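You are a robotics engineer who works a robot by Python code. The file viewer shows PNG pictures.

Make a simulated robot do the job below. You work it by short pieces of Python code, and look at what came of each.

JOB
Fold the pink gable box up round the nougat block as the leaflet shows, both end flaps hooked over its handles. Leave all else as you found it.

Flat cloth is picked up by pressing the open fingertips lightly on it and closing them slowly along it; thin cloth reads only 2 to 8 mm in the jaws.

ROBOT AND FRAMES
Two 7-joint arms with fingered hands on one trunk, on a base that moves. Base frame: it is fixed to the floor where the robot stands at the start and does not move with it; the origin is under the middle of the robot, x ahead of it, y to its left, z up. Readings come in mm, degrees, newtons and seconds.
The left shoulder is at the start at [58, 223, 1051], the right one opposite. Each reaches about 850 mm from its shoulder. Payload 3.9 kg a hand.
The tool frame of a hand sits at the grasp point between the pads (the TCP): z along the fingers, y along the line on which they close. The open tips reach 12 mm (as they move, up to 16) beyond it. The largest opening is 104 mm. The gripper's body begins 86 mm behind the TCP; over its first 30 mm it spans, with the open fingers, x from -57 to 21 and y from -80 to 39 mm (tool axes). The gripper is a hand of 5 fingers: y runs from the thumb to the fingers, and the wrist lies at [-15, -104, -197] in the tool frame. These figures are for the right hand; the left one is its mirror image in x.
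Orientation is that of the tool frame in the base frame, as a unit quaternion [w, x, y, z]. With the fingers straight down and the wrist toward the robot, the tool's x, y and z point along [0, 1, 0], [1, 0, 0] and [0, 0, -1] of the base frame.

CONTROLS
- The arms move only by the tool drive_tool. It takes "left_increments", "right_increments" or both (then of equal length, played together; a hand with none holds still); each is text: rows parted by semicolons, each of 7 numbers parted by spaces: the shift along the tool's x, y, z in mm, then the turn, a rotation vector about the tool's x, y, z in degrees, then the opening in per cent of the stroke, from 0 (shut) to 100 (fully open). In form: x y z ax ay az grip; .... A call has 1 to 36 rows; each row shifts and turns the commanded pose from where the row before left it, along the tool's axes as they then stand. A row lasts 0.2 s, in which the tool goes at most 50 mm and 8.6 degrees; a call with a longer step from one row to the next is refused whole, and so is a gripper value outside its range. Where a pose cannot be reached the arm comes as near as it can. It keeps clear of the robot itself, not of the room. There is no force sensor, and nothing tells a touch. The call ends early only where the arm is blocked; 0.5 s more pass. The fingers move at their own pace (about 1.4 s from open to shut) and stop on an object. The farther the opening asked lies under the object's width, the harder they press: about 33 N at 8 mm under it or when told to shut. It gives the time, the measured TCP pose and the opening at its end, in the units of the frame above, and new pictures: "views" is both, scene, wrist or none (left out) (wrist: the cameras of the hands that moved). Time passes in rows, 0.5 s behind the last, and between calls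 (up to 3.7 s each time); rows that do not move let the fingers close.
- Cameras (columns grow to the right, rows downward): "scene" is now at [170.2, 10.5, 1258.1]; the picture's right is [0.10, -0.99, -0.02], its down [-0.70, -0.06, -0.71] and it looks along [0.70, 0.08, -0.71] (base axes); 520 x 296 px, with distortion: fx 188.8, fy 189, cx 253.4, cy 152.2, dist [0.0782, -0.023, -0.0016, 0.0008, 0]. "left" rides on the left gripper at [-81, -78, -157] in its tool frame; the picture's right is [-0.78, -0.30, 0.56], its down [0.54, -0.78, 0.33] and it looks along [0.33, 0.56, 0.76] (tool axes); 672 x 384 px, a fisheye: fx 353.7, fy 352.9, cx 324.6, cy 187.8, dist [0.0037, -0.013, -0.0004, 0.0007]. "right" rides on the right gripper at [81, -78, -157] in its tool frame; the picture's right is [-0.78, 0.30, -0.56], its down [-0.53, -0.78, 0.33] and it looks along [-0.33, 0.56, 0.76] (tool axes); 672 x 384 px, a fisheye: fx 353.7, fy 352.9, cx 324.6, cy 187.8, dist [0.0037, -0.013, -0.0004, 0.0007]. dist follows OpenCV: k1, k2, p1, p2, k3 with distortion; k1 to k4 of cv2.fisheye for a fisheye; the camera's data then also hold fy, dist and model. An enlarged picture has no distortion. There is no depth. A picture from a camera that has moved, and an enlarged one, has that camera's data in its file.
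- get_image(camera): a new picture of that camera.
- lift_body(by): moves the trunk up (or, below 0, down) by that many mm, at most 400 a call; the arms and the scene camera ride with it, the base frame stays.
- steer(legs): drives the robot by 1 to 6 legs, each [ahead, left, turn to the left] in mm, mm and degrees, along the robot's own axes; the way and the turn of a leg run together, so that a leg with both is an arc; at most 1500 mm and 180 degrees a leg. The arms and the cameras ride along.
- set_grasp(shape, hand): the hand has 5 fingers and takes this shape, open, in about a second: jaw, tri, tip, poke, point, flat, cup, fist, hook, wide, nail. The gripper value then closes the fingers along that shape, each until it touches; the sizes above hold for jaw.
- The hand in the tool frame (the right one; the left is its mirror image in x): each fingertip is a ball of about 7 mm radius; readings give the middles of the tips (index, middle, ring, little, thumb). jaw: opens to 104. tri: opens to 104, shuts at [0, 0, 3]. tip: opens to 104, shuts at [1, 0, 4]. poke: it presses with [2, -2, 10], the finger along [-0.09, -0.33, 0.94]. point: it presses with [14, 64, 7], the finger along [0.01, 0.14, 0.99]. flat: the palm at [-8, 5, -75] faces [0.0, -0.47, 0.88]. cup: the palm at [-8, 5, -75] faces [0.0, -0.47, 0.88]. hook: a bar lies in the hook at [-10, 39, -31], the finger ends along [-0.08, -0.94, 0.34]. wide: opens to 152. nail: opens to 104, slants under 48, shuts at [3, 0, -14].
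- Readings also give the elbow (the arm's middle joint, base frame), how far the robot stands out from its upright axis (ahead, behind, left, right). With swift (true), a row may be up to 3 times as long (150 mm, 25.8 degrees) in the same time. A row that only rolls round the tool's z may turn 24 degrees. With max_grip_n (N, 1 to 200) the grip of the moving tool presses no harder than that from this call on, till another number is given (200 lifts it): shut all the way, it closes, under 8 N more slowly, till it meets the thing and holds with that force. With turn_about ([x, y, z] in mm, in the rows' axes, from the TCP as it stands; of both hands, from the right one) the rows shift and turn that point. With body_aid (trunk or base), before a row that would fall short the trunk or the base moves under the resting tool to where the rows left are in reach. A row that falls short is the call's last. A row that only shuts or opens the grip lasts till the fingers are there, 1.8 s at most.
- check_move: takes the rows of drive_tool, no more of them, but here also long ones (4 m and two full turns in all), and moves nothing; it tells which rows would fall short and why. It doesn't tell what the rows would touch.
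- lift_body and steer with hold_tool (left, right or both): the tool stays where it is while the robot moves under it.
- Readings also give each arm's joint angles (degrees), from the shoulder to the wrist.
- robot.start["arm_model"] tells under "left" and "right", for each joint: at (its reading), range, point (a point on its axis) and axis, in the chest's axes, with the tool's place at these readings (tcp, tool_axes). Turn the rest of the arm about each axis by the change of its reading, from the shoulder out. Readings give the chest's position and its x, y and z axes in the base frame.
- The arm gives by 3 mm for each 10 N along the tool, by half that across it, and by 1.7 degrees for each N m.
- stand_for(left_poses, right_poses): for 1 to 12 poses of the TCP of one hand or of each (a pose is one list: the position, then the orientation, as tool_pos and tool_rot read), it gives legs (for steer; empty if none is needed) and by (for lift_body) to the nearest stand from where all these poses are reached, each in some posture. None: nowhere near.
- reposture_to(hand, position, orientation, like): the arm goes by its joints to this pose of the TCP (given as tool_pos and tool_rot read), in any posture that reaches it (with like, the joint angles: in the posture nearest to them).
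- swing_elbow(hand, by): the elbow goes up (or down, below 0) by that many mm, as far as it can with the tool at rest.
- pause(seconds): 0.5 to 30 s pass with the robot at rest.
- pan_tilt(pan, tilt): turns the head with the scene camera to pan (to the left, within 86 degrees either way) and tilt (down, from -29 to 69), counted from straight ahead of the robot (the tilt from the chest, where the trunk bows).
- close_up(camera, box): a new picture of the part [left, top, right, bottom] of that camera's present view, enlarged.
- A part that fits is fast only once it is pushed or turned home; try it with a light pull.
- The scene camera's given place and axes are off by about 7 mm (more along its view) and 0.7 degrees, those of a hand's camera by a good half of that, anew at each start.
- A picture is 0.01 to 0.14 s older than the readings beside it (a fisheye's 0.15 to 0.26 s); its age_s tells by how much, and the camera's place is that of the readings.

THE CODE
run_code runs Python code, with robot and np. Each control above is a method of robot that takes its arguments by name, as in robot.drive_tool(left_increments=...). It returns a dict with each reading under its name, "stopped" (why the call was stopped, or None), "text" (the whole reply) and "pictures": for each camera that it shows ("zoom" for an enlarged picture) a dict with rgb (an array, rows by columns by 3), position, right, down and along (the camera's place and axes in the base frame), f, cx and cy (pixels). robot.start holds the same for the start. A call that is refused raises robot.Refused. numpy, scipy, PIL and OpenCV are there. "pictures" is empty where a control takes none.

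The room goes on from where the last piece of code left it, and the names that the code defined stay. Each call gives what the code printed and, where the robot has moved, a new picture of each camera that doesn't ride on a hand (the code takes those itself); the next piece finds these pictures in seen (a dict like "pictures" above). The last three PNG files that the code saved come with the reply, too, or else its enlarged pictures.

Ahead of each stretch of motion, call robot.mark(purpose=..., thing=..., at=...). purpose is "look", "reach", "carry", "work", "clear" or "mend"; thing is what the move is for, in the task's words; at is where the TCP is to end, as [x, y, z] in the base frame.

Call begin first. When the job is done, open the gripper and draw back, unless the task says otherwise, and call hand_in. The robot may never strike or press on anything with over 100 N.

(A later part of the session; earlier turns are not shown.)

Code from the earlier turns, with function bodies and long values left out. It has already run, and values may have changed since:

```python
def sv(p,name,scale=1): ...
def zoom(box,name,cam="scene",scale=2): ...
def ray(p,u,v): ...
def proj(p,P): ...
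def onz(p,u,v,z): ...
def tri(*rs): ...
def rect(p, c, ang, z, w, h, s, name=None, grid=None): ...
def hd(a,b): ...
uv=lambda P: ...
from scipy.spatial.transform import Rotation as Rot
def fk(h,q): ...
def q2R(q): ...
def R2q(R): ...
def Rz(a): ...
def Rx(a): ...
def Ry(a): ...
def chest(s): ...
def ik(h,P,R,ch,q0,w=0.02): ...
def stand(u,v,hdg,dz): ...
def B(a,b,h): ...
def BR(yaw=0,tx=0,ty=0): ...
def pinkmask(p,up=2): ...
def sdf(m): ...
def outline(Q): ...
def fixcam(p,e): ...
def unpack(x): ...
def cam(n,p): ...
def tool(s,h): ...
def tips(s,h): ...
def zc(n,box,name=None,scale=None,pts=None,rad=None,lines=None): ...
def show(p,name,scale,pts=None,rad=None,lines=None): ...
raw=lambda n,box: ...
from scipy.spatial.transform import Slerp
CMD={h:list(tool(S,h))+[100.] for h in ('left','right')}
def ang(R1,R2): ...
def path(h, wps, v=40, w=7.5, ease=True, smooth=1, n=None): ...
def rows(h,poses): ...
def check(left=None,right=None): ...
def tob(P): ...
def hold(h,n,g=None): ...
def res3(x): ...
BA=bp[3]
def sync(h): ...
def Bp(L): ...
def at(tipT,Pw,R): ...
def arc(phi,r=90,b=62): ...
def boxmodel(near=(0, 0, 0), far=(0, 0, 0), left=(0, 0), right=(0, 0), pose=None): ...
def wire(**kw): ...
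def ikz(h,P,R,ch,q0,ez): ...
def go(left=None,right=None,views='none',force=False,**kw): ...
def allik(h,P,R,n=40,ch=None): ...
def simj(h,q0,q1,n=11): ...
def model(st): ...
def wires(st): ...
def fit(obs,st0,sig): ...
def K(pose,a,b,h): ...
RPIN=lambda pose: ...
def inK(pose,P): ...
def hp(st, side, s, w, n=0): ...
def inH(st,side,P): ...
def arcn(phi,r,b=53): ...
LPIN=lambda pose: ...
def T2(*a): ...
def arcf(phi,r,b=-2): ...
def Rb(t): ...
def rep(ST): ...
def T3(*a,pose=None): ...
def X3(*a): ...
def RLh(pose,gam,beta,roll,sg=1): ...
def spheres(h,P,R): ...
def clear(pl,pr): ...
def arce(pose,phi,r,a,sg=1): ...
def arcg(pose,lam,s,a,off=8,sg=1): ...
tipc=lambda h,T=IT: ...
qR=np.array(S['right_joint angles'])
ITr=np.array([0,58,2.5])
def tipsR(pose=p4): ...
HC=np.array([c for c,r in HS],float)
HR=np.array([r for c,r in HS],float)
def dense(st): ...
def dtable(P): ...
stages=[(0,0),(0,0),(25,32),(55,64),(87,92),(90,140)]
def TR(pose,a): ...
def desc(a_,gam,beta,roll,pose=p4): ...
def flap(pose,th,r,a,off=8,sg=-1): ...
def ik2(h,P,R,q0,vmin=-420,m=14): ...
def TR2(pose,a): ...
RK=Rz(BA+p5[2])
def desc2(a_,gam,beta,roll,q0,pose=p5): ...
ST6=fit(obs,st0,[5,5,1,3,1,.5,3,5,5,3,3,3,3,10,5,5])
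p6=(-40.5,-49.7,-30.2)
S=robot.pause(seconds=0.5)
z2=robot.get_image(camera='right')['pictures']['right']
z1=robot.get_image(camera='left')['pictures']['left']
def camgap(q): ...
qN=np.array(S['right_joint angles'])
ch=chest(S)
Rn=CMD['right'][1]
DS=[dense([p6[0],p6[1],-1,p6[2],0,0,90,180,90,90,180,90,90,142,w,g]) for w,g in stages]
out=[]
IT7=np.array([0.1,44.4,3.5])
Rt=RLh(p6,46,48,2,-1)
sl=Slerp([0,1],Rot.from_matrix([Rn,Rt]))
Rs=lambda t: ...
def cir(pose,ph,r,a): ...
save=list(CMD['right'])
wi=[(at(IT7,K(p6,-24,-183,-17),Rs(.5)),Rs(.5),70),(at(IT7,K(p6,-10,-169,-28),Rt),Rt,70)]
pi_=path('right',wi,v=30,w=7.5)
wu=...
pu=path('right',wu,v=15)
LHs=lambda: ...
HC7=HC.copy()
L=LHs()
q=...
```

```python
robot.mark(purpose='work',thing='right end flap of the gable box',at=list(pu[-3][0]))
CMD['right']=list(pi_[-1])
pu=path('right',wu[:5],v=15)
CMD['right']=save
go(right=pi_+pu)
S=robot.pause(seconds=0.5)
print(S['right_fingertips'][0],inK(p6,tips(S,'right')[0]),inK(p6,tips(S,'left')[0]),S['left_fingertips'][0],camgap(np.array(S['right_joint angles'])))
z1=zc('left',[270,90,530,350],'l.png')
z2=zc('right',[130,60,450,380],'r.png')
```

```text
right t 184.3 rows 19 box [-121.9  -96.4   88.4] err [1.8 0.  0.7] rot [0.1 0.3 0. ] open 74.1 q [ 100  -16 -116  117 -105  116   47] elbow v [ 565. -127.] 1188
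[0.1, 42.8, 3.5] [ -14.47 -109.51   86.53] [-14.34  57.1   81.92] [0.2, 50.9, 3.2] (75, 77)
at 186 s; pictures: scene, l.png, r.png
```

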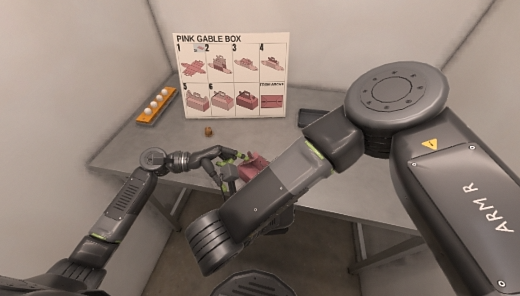

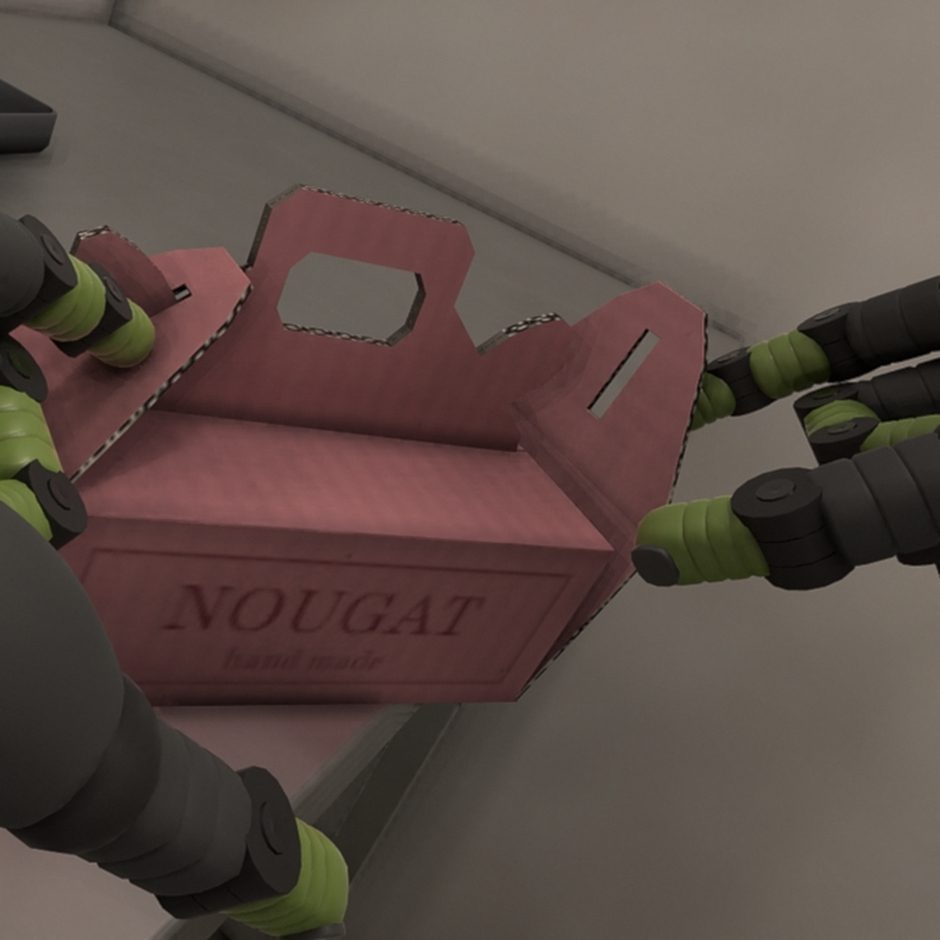

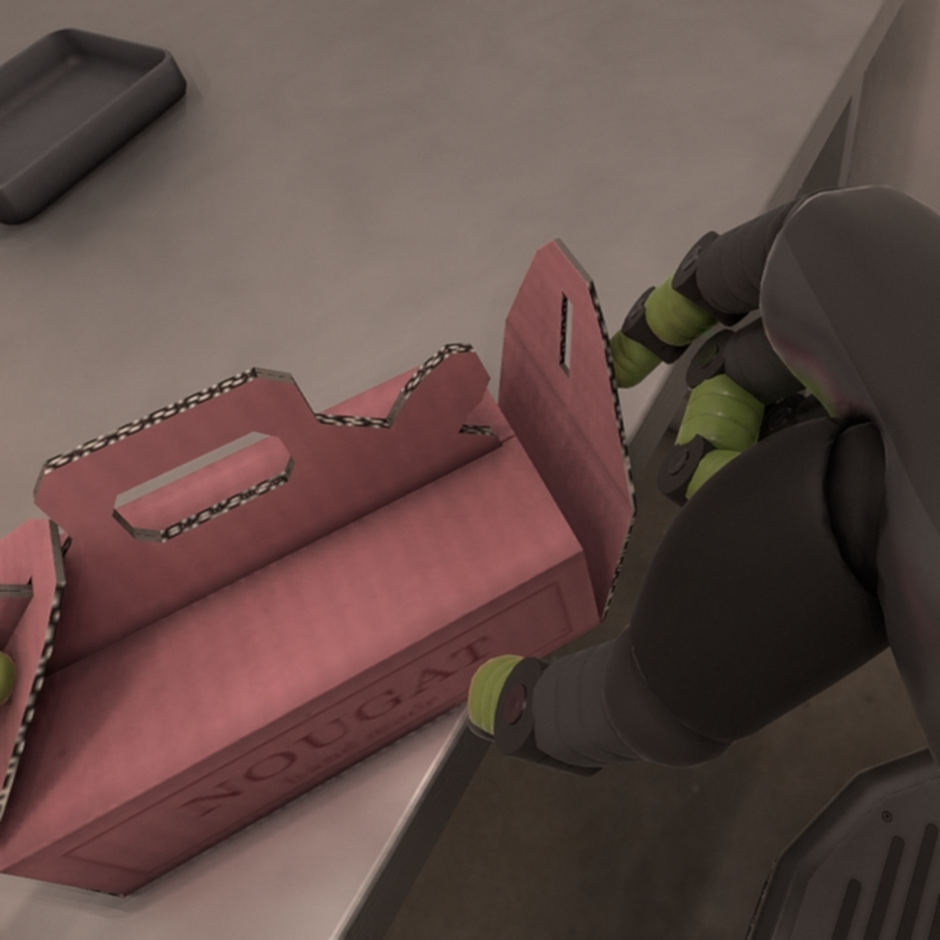

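```python
obs=[(z2,1.4,[('near0',2,(583,550)),('near0',3,(599,621)),('near0',0,(124,895)),('near2',13,(50,475)),('near2',14,(252,380)),('near2',17,(392,426)),('near2',21,(474,352)),('near2',22,(490,382)),('near2',25,(458,433)),('right1',2,(540,248)),('right1',3,(556,240)),('right1',4,(590,283)),('right1',5,(631,513)),('right1',1,(506,320)),('left1',3,(52,523)),('left1',4,(58,585))]),
     (z1,1.4,[('near0',2,(614,549)),('near0',3,(516,700)),('near2',12,(272,208)),('near2',13,(302,188)),('near2',14,(464,224)),('near2',20,(560,319)),('near2',17,(483,352)),('left1',2,(225,248)),('left1',3,(250,284)),('right1',2,(634,289)),('right1',3,(660,283)),('right1',4,(705,314))])]
st0=ST6.copy();st0[2]=-1;st0[4:12]=[0,0,90,180,90,90,180,90];st0[12:16]=[90,140,68,76]
ST7=fit(obs,st0,[5,5,1,3,1,2,3,5,5,3,3,3,3,10,8,8])
m=model(ST7)
for p_,nm in ((z1,'l.png'),(z2,'r.png')): show(p_,nm,1.4,None,None,wires(ST7))
```

```text
pose [-42.6 -50.7  -0.1 -29.5   4.   -0.4] near [ 84.4 177.7  89.7] far [ 90. 180.  90.] left [ 96.4 135.9] right [75.9 84. ] maxres 20.8
at 186 s; pictures: l.png, r.png
```

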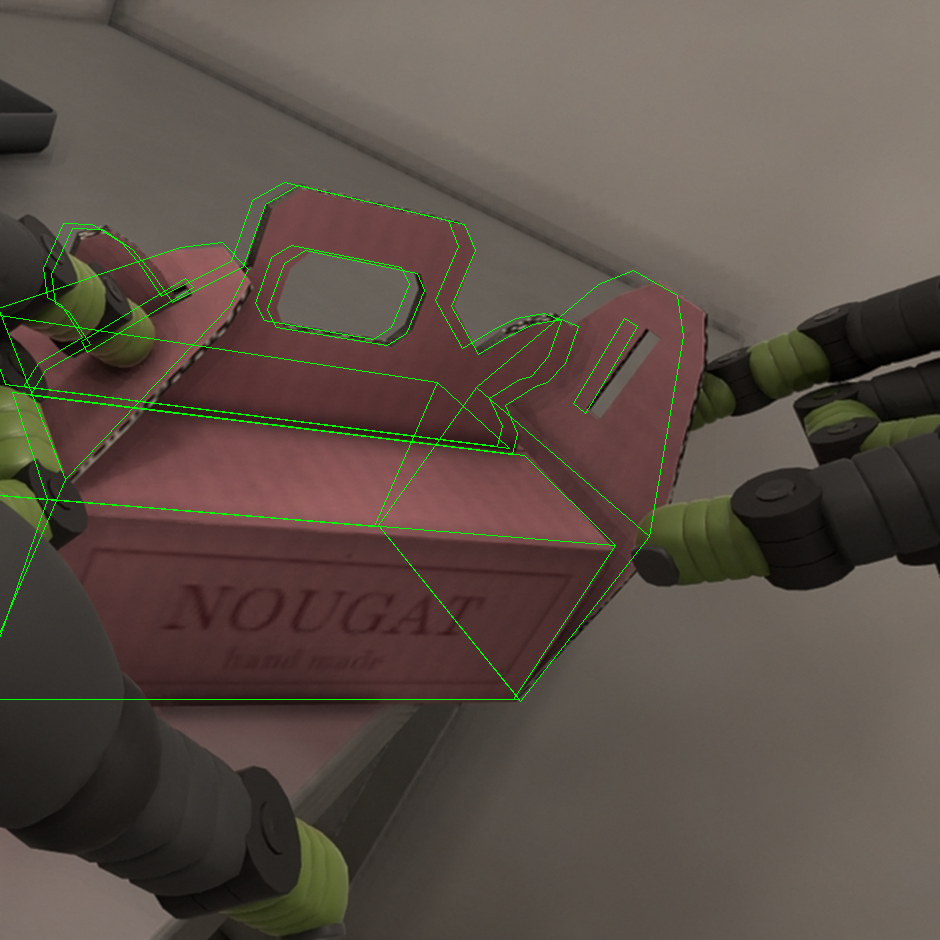

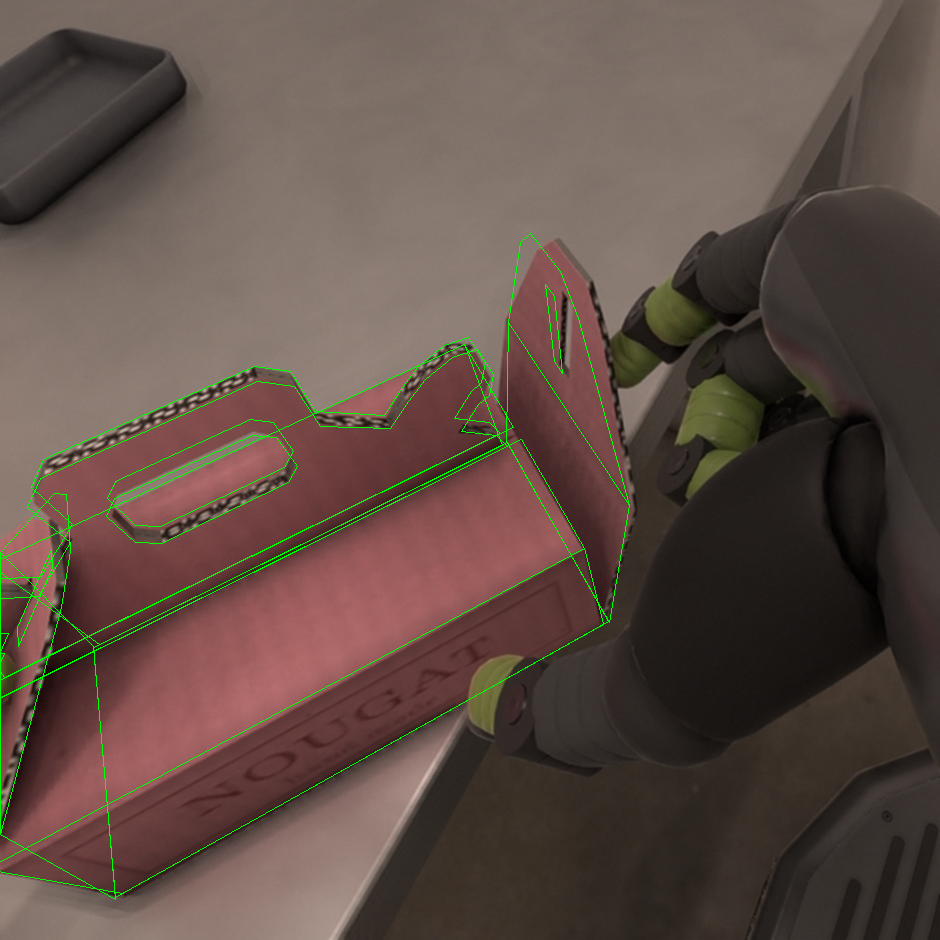

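```python
obs=[(z2,1.4,[('near0',2,(583,550)),('near0',3,(599,621)),('near0',0,(124,895)),('near2',13,(50,475)),('near2',14,(252,380)),('near2',17,(392,426)),('near2',21,(474,352)),('near2',22,(490,382)),('near2',25,(458,433)),('right1',1,(541,248)),('right1',2,(557,240)),('right1',3,(592,283)),('right1',5,(633,513)),('right1',0,(507,320)),('left1',3,(52,523))]),
     (z1,1.4,[('near0',2,(614,549)),('near0',3,(516,700)),('near2',12,(272,208)),('near2',13,(302,188)),('near2',14,(464,224)),('near2',20,(560,319)),('near2',17,(483,352)),('left1',2,(225,248)),('left1',3,(250,284)),('right1',2,(660,283)),('right1',3,(706,314))])]
ST7=fit(obs,st0,[5,5,1,3,1,2,3,5,5,3,3,3,3,10,8,8])
for p_,nm in ((z1,'l.png'),(z2,'r.png')): show(p_,nm,1.4,None,None,wires(ST7))
p7=(ST7[0],ST7[1],ST7[3]);print(inK(p7,tips(S,'right')[0]),inK(p7,tips(S,'left')[0]))
```

```text
pose [-41.7 -50.7   0.9 -29.    0.   -0. ] near [ 87.9 178.9  93.2] far [ 90. 180.  90.] left [ 92.9 137.1] right [76.1 79. ] maxres 12.0
[ -16.18 -107.76   86.53] [-12.54  58.81  81.92]
at 186 s; pictures: l.png, r.png
```

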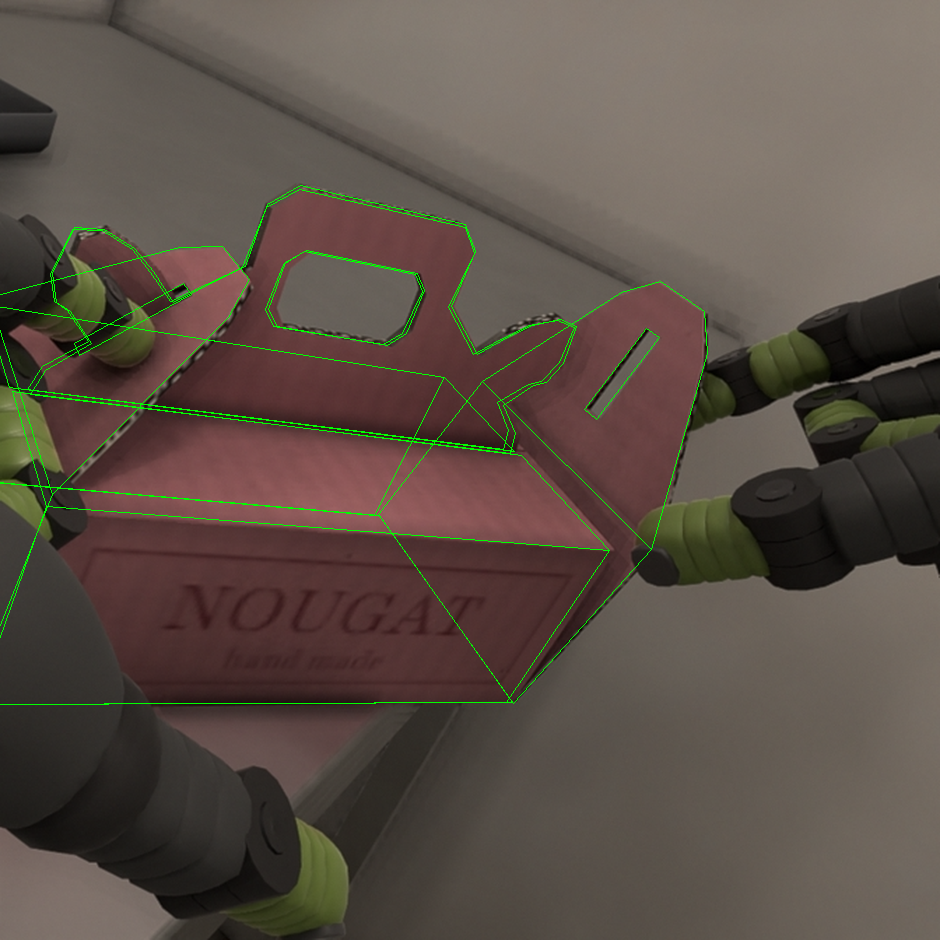

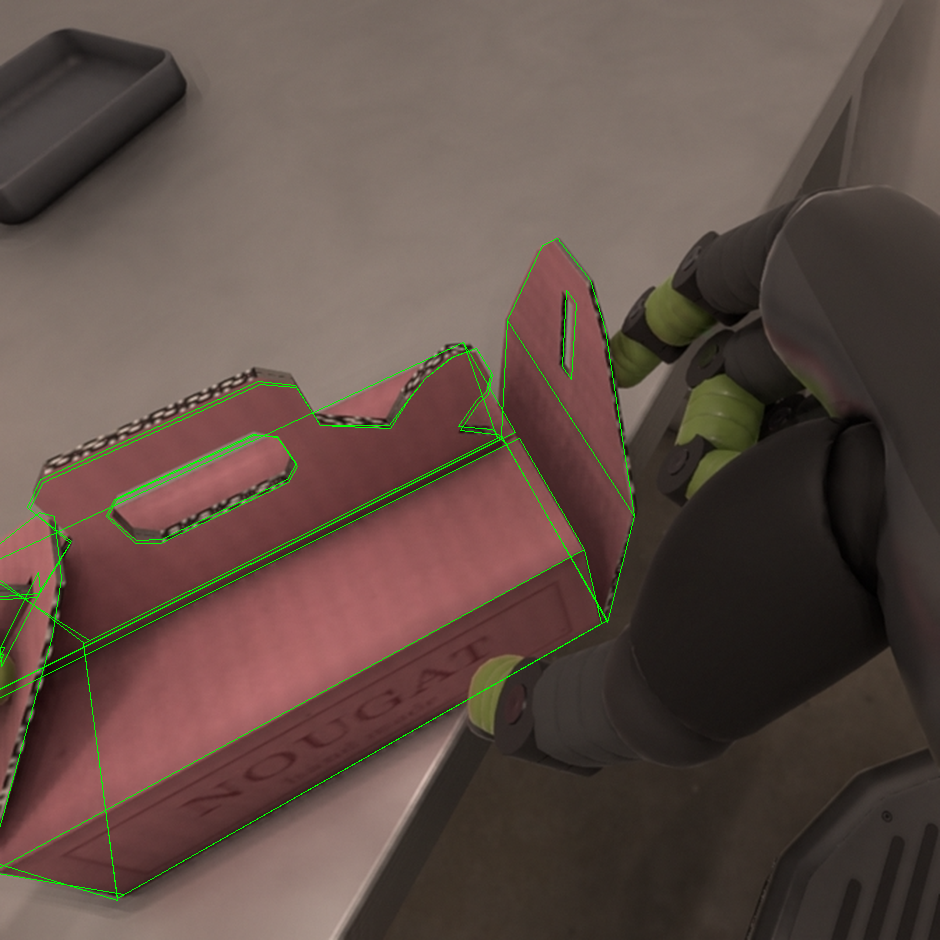

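```python
Rt2=RLh(p7,38,48,-8,-1)
sl=Slerp([0,1],Rot.from_matrix([CMD['right'][1],Rt2]));Rs=lambda t:sl(t).as_matrix()
offR=tipc('right',IT7)-tips(S,'right')[0];print(offR@RK)
wps=[(at(IT7,K(p7,-16,-96,90)+offR,Rs(.4)),Rs(.4),70),(at(IT7,arcg(p7,0,36,-16,off=10.5,sg=-1)+offR,Rs(.75)),Rs(.75),70),(at(IT7,arcg(p7,13,36,-16,off=10,sg=-1)+offR,Rt2),Rt2,70)]
robot.mark(purpose='work',thing='right end flap of the gable box',at=list(wps[-1][0]))
go(right=path('right',wps,n=6))
S=robot.pause(seconds=0.5)
print(S['right_fingertips'][0],inK(p7,tips(S,'right')[0]),inK(p7,tips(S,'left')[0]),S['left_fingertips'][0],camgap(np.array(S['right_joint angles'])))
z1=zc('left',[270,90,530,350],'l.png')
z2=zc('right',[130,60,450,380],'r.png')
z3=zc('right',[270,135,380,245],'r2.png')
```

```text
[-0.51 -2.21 -0.37]
right t 187.7 rows 6 box [-108.9  -72.8   99.3] err [ 1.2 -1.7 -0.4] rot [ 0.2  0.1 -0.1] open 71.3 q [  98  -11 -111  117 -111  115   41] elbow v [ 572. -147.] 1184
[-0.2, 43.8, 4.2] [-14.84 -79.86  91.76] [-13.6   58.62  80.75] [0.2, 50.9, 3.2] (81, 70)
at 190 s; pictures: scene, l.png, r.png, r2.png
```

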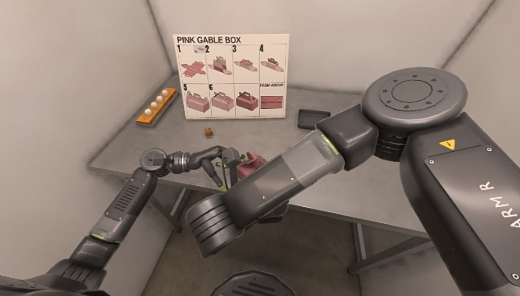

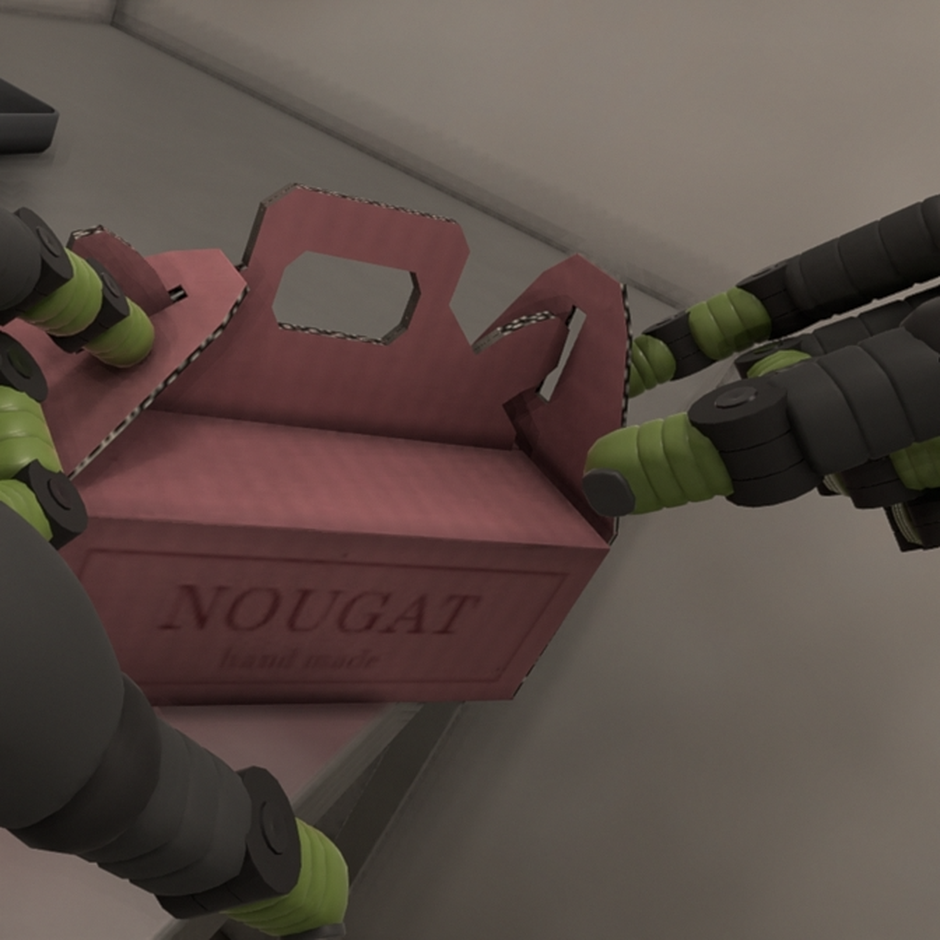

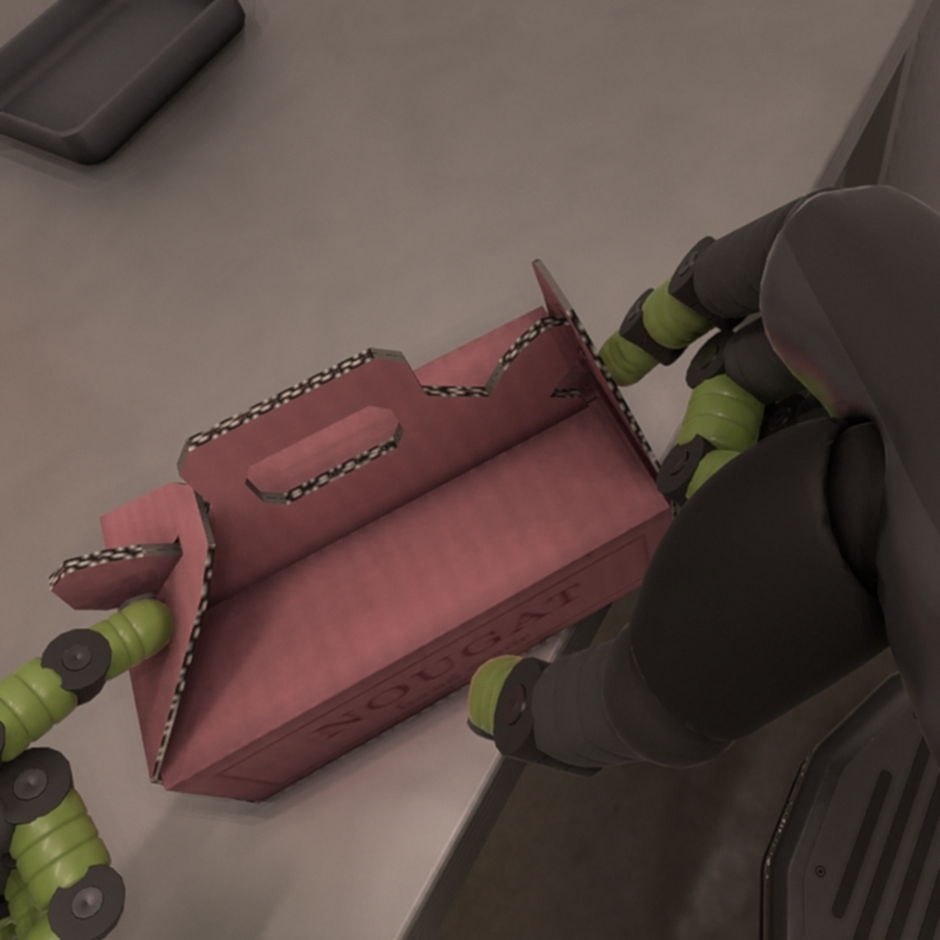

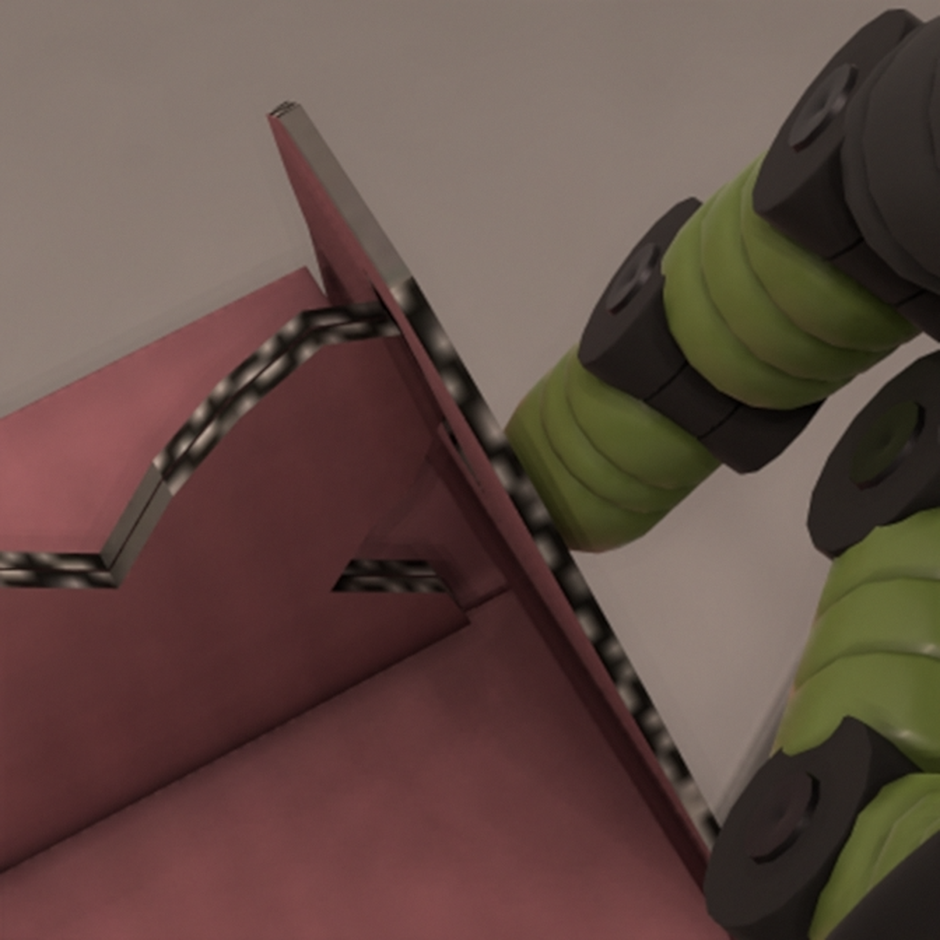

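```python
z1=zc('left',[395,160,465,230],'l.png')
z3=zc('right',[295,155,345,205],'r2.png')
z4=zc('right',[140,225,220,305],'r.png')
```

```text
at 193 s; pictures: l.png, r2.png, r.png
```

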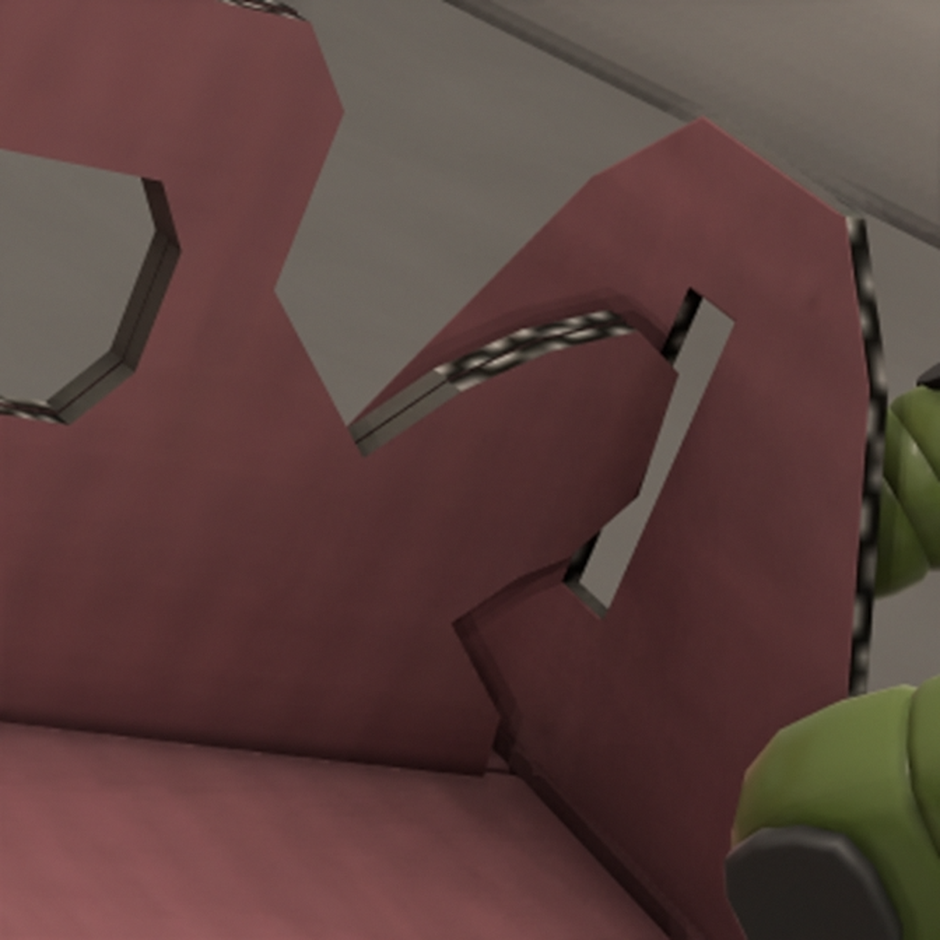

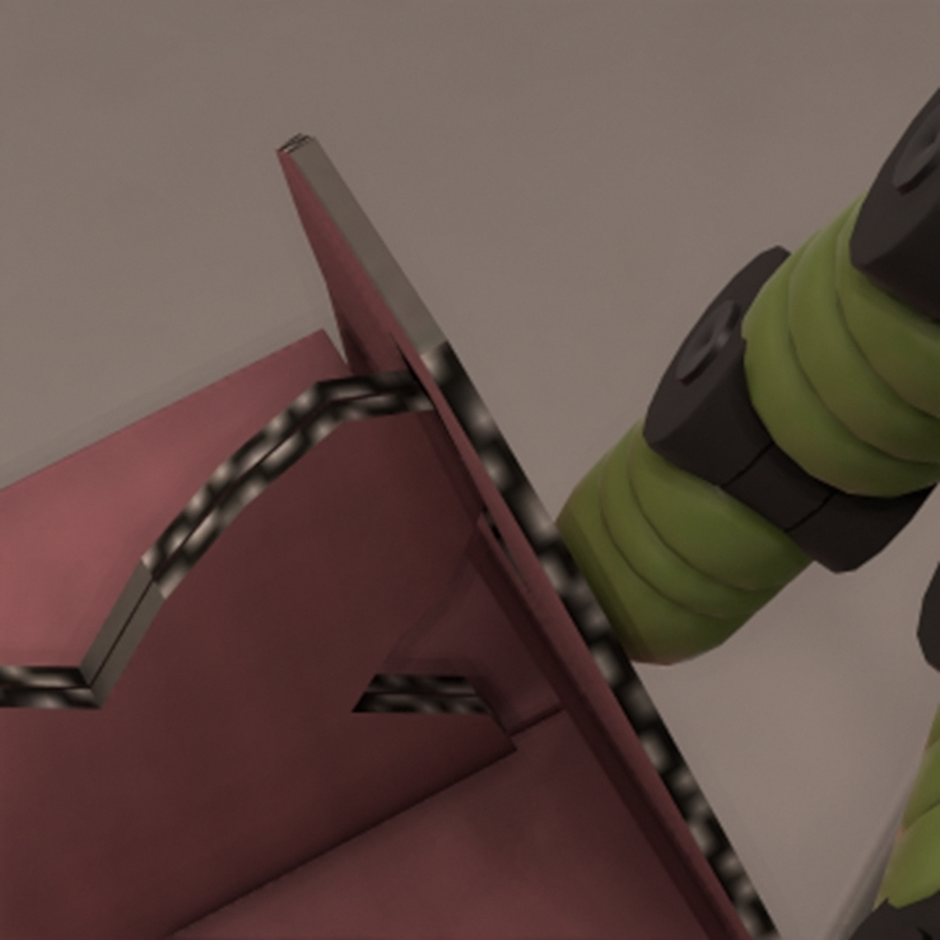

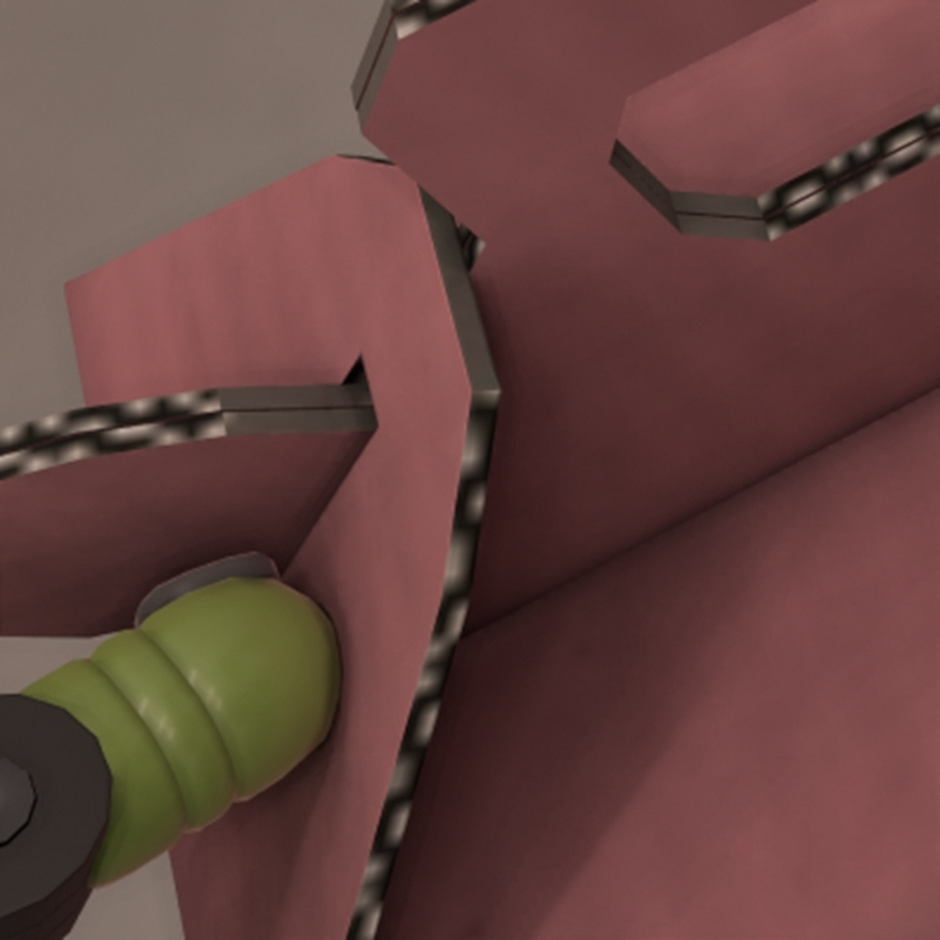

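```python
def Tp(ql,qr): return T3((z1,1.4,ql),(z3,1.4,qr),pose=p7)
print('f',z1['f'],z3['f'])
for nm,ql,qr in (('ear near 65',(637,333),(335,422)),('ear far 65',(606,311),(316,381)),('ear near 71',(678,372),(432,409)),('ear near 51',(456,389),(162,597)),('ear far 51',(435,369),(142,560)),('ear near44',(364,456),(102,706)),('notch',(453,623),(353,711)),('slot topfar',(692,288),(400,348)),('g2',(704,118),(278,151)),('g3',(846,216),(420,360)),('slot botfar',(563,578),(482,515)),('slot botnear',(604,618),(525,585)),('base near',(484,773),(516,749))):
    print(nm,Tp(ql,qr))
```

```text
f 2506.8 2506.8
ear near 65 (array([ -0.2, -62.8,  98.5]), 1.4)
ear far 65 (array([  3.8, -63.1,  98.1]), 1.2)
ear near 71 (array([ -0.5, -68.8,  95.8]), 1.2)
ear near 51 (array([ -0.7, -48.4,  91. ]), 1.1)
ear far 51 (array([  2.4, -48.4,  91. ]), 1.1)
ear near44 (array([ -1.9, -42. ,  84.5]), 1.1)
notch (array([ -3.3, -57.2,  71.8]), 1.2)
slot topfar (array([  0.8, -67.8, 102.2]), 0.6)
g2 (array([  7.9, -66.2, 114.6]), 1.6)
g3 (array([ -9.9, -66.5, 114.6]), 1.1)
slot botfar (array([  3.6, -71.8,  74.5]), 2.0)
slot botnear (array([ -2.8, -71.7,  74.5]), 1.8)
base near (array([ -4.5, -67.2,  58.8]), 1.2)
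at 193 s; pictures: none, as the robot has not moved
```

```python
za=zc('left',[270,90,530,350]);zb=zc('right',[130,60,450,380])
Pr_,Rr_=tool(S,'right')
X=X3((za,1.4,(735,398)),(zb,1.4,(517,703)));print('thumb IP disk',((X-Pr_)@Rr_).round(1),S['right_fingertips'])
for nm,ql,qr in (('top near R',(456,222),(373,358)),('top near L',(297,188),(192,448))):
    print(nm,T3((za,1.4,ql),(zb,1.4,qr),pose=p7))
X=X3((za,1.4,(610,470)),(zb,1.4,(490,692)));print('thumb tip',((X-Pr_)@Rr_).round(1),inK(p7,X),inK(p7,tips(S,'right')[4]))
RK=Rz(BA+p7[2]);qN=np.array(S['right_joint angles']);ch=chest(S);L=LHs()
I0=np.array([-15,-81,91.5])
def poseIT(Ik,Tk,slope,g):
    # index ball at Ik, thumb toward Tk (blank frame), fingers come from the near side at that slope
    y=np.array(Ik,float)-Tk;y/=np.linalg.norm(y)
    best=None
    e1=np.cross(y,[0,0,1.]);e1/=np.linalg.norm(e1)
    if e1[0]<0:e1=-e1
    e2=np.cross(y,e1)
    if e2[2]>0:e2=-e2
    z=np.cos(np.radians(slope))*e1+np.sin(np.radians(slope))*e2
    R=RK@np.c_[np.cross(y,z),y,z];w=7+37.2*g/70
    return at([0,w,3.3],K(p7,*Ik),R),R
for bt in (-15,0,10):
  for sl_ in (35,50,65,80):
    Tk=np.array([5,bt,124.]);d=np.linalg.norm(I0-Tk);g=(d/2-7)/37.2*70
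    P,R=poseIT(I0,Tk,sl_,g);q,e,pts=ik2('right',P,R,qN,m=5);C=P+HC7@R.T
    dl_=np.linalg.norm(C[:,None]-L[None],axis=2)-HR[:,None]-HR[None]
    print(bt,sl_,'g',round(g),'z',(RK.T@R[:,2]).round(2),'rot',round(ang(R,Rr_)),round(e,1),q.round().astype(int),'gap',camgap(q)[0],'LH',round(dl_.min()),'el',uv(pts[3]).round(),round(pts[3][2]),'wr',inK(p7,C[13]).round())
```

```text
thumb IP disk [ 10.3 -51.4 -17.7] [[-0.2, 43.8, 4.2], [-9.6, -4.1, -47.0], [-25.7, -7.8, -54.2], [-37.2, -8.2, -62.3], [-0.1, -44.9, 2.7]]
top near R (array([  1.7, -21. , 117.5]), 0.2)
top near L (array([  1.5,  24. , 116.9]), 0.4)
thumb tip [  3.9 -46.5   6.6] [-76.55 -14.44 101.23] [-79.21 -19.57 101.33]
-15 35 g 59 z [ 0.85 -0.   -0.52] rot 70 0.0 [ 102  -20 -116   82  -80  111   87] gap 17 LH 43 el [ 553. -100.] 1196 wr [-156.   50.  245.]
-15 50 g 59 z [ 0.71  0.13 -0.69] rot 65 0.0 [  98  -10 -105   90  -86  110   80] gap 29 LH 92 el [ 572. -154.] 1183 wr [-130.   24.  282.]
-15 65 g 59 z [ 0.52  0.25 -0.82] rot 63 0.0 [ 92  -1 -94  96 -90 110  70] gap 44 LH 92 el [ 580. -206.] 1154 wr [-93.  -1. 311.]
-15 80 g 59 z [ 0.29  0.35 -0.89] rot 65 0.0 [ 91   7 -90  99 -87 104  58] gap 65 LH 92 el [ 580. -250.] 1147 wr [-49. -23. 328.]
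0 35 g 71 z [ 0.85  0.01 -0.53] rot 66 0.0 [ 102  -22 -117   79  -80  112   81] gap 26 LH 33 el [548. -89.] 1196 wr [-158.   59.  241.]
0 50 g 71 z [ 0.69  0.12 -0.71] rot 62 0.0 [  99  -12 -107   87  -84  110   74] gap 38 LH 83 el [ 568. -141.] 1189 wr [-130.   37.  279.]
0 65 g 71 z [ 0.49  0.22 -0.84] rot 60 0.0 [ 94  -3 -97  92 -87 110  65] gap 52 LH 83 el [ 579. -192.] 1164 wr [-92.  15. 309.]
0 80 g 71 z [ 0.25  0.31 -0.92] rot 62 0.0 [ 91   4 -90  94 -85 107  53] gap 70 LH 83 el [ 581. -234.] 1148 wr [-47.  -3. 327.]
10 35 g 80 z [ 0.84  0.01 -0.54] rot 64 0.0 [ 101  -23 -117   77  -81  114   78] gap 30 LH 28 el [547. -85.] 1191 wr [-160.   64.  239.]
10 50 g 80 z [ 0.68  0.11 -0.72] rot 60 0.0 [ 100  -14 -108   84  -83  110   71] gap 43 LH 77 el [ 565. -133.] 1193 wr [-131.   44.  278.]
10 65 g 80 z [ 0.48  0.2  -0.86] rot 59 0.0 [ 95  -5 -98  89 -86 110  62] gap 57 LH 77 el [ 578. -183.] 1169 wr [-92.  25. 307.]
10 80 g 80 z [ 0.24  0.28 -0.93] rot 61 0.0 [ 92   2 -91  91 -84 107  50] gap 73 LH 77 el [ 581. -224.] 1153 wr [-46.   8. 326.]
at 195 s; pictures: 350_zoom.png, 351_zoom.png
```

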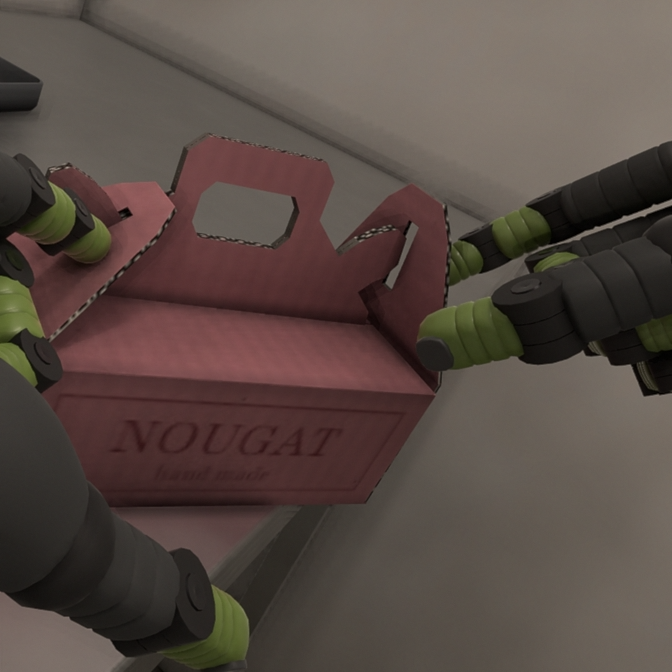

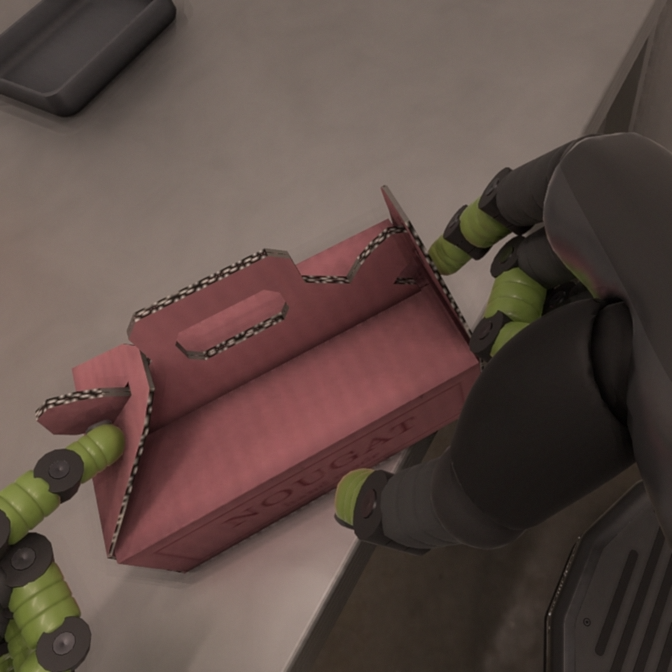

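```python
IT7=np.array([-0.1,44.0,3.8]);TT7=np.array([-0.1,-44.9,2.7])
def poseI(Ik,ta,th,slope):
    # thumb at given a' and height, 88.9 mm from the index ball
    Ik=np.array(Ik,float);db=np.sqrt(88.9**2-(ta-Ik[0])**2-(th-Ik[2])**2)
    P,R=poseIT(Ik,np.array([ta,Ik[1]+db,th]),slope,70)
    return at(IT7,K(p7,*Ik),R),R,70
print('now cmd idx',inK(p7,tipc('right',IT7)),'meas',inK(p7,tips(S,'right')[0]))
Ib=[-16,-83.5,91.5]
wps=[poseI([-16,-83,91.5],-55,122,62),poseI(Ib,-15,138,78),poseI(Ib,14,135,86),poseI(Ib,20,116,88)]
pr=path('right',wps,v=30,w=7)
D8=dense([*p7[:2],0.9,p7[2],0,0,88,179,86,92,180,96,92,138,89,98])
q=qN.copy()
for P,R,g in pr:
    q,e,pts=ik('right',P,R,ch,q);C=P+HC7@R.T;C[8]=P+R@TT7;C[9]=P+R@np.array([0,-51,-18.])
    dl_=np.linalg.norm(C[:,None]-L[None],axis=2)-HR[:,None]-HR[None];db=np.linalg.norm(C[:,None]-D8[None],axis=2).min(1)-HR
    print(inK(p7,P+R@IT7).round(1),'thumb',inK(p7,C[8]).round(),round(e,1),q.round().astype(int),'gap',camgap(q)[0],'box',round(db.min()),db.argmin(),'LH',round(dl_.min()),uv(pts[3]).round())
print(robot.check_move(right_increments=rows('right',pr))['text'])
```

```text
now cmd idx [-16.86 -79.5   92.64] meas [-14.84 -79.86  91.76]
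[-15.9 -80.2  92.5] thumb [-77. -17. 105.] 0.0 [  98  -10 -109  116 -110  114   41] gap 82 box 26 0 LH 79 [ 572. -155.]
[-15.8 -81.5  91.7] thumb [-71. -14. 111.] 0.0 [  97   -7 -106  115 -107  112   41] gap 82 box 26 0 LH 84 [ 576. -172.]
[-15.7 -82.4  91.4] thumb [-64. -12. 117.] 0.0 [  97   -4 -102  114 -105  110   41] gap 83 box 25 0 LH 90 [ 578. -189.]
[-15.7 -83.1  91.3] thumb [-56. -10. 122.] 0.0 [  96   -1  -99  113 -102  108   41] gap 84 box 25 2 LH 89 [ 580. -206.]
[-15.7 -83.8  91. ] thumb [-47.  -9. 127.] 0.0 [  95    2  -97  112 -100  107   43] gap 82 box 24 2 LH 87 [ 581. -220.]
[-15.7 -84.3  90.8] thumb [-37.  -8. 131.] 0.0 [ 94   4 -94 111 -98 106  45] gap 80 box 24 2 LH 86 [ 581. -234.]
[-15.8 -84.3  90.9] thumb [-28.  -8. 135.] 0.0 [ 93   7 -92 110 -96 104  47] gap 79 box 19 8 LH 87 [ 580. -248.]
[-15.9 -83.9  90.9] thumb [-18.  -8. 138.] 0.0 [ 91   9 -90 109 -95 102  49] gap 77 box 16 8 LH 89 [ 579. -261.]
[-16.  -84.   91.2] thumb [ -8.  -9. 138.] 0.0 [ 91  10 -89 107 -93 102  52] gap 74 box 13 8 LH 91 [ 578. -268.]
[-16.1 -84.   91.3] thumb [  2. -10. 137.] 0.0 [ 90  11 -87 105 -90 101  56] gap 70 box 14 8 LH 94 [ 577. -271.]
[-16.7 -83.   90.6] thumb [ 12. -12. 135.] 0.0 [ 89  11 -86 103 -89 101  59] gap 66 box 18 8 LH 98 [ 577. -275.]
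[-16.3 -83.8  91.5] thumb [ 16.  -9. 128.] 0.0 [ 88   9 -86  96 -84 104  57] gap 67 box 17 2 LH 96 [ 578. -264.]
[-16.2 -83.8  91.9] thumb [ 19.  -7. 121.] 0.0 [ 88   7 -86  91 -81 106  54] gap 68 box 15 2 LH 93 [ 579. -252.]
[-16.  -83.5  91.5] thumb [ 20.  -6. 117.] 0.0 [ 88   6 -86  88 -80 108  53] gap 69 box 14 2 LH 92 [ 579. -247.]
every row is in reach
right fingertips at the last pose, as now bent (base frame): [[557.0, -186.0, 911.0], [584.0, -168.0, 973.0], [580.0, -152.0, 981.0], [577.0, -140.0, 988.0], [638.0, -165.0, 938.0]]
at 197 s; pictures: scene
```

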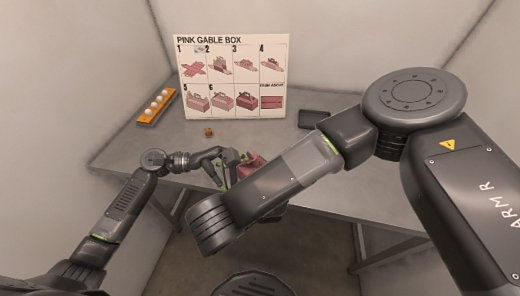

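```python
I_a=inK(p7,tipc('right',IT7));I_b=np.array([-16.5,-83.0,91.5])
pr2=[(at(IT7,K(p7,*(I_a+(I_b-I_a)*min(1,(i+1)/3))),R),R,g) for i,(P,R,g) in enumerate(pr)]
robot.mark(purpose='reach',thing='handles of the gable box',at=list(pr2[-1][0]))
go(right=pr2)
S=robot.pause(seconds=0.5)
print(S['right_fingertips'],inK(p7,tips(S,'right')[0]),inK(p7,tips(S,'right')[4]),inK(p7,tips(S,'left')[0]),S['left_fingertips'][0],camgap(np.array(S['right_joint angles'])))
z1=zc('left',[280,100,480,300],'l.png')
z2=zc('right',[150,80,430,360],'r.png')
```

```text
right t 201.2 rows 14 box [-62.  -90.1 107.9] err [1.1 0.8 0.6] rot [ 0.   0.1 -0.3] open 70.6 q [ 95   6 -94  88 -73 101  52] elbow v [ 581. -248.] 1166
[[0.3, 42.9, 4.0], [-9.6, -4.1, -47.0], [-25.7, -7.8, -54.2], [-37.2, -8.2, -62.3], [-0.1, -44.9, 2.7]] [-14.88 -81.01  92.3 ] [ 19.77  -4.5  117.94] [-14.    56.71  80.65] [0.1, 50.4, 5.2] (74, 78)
at 203 s; pictures: scene, l.png, r.png
```

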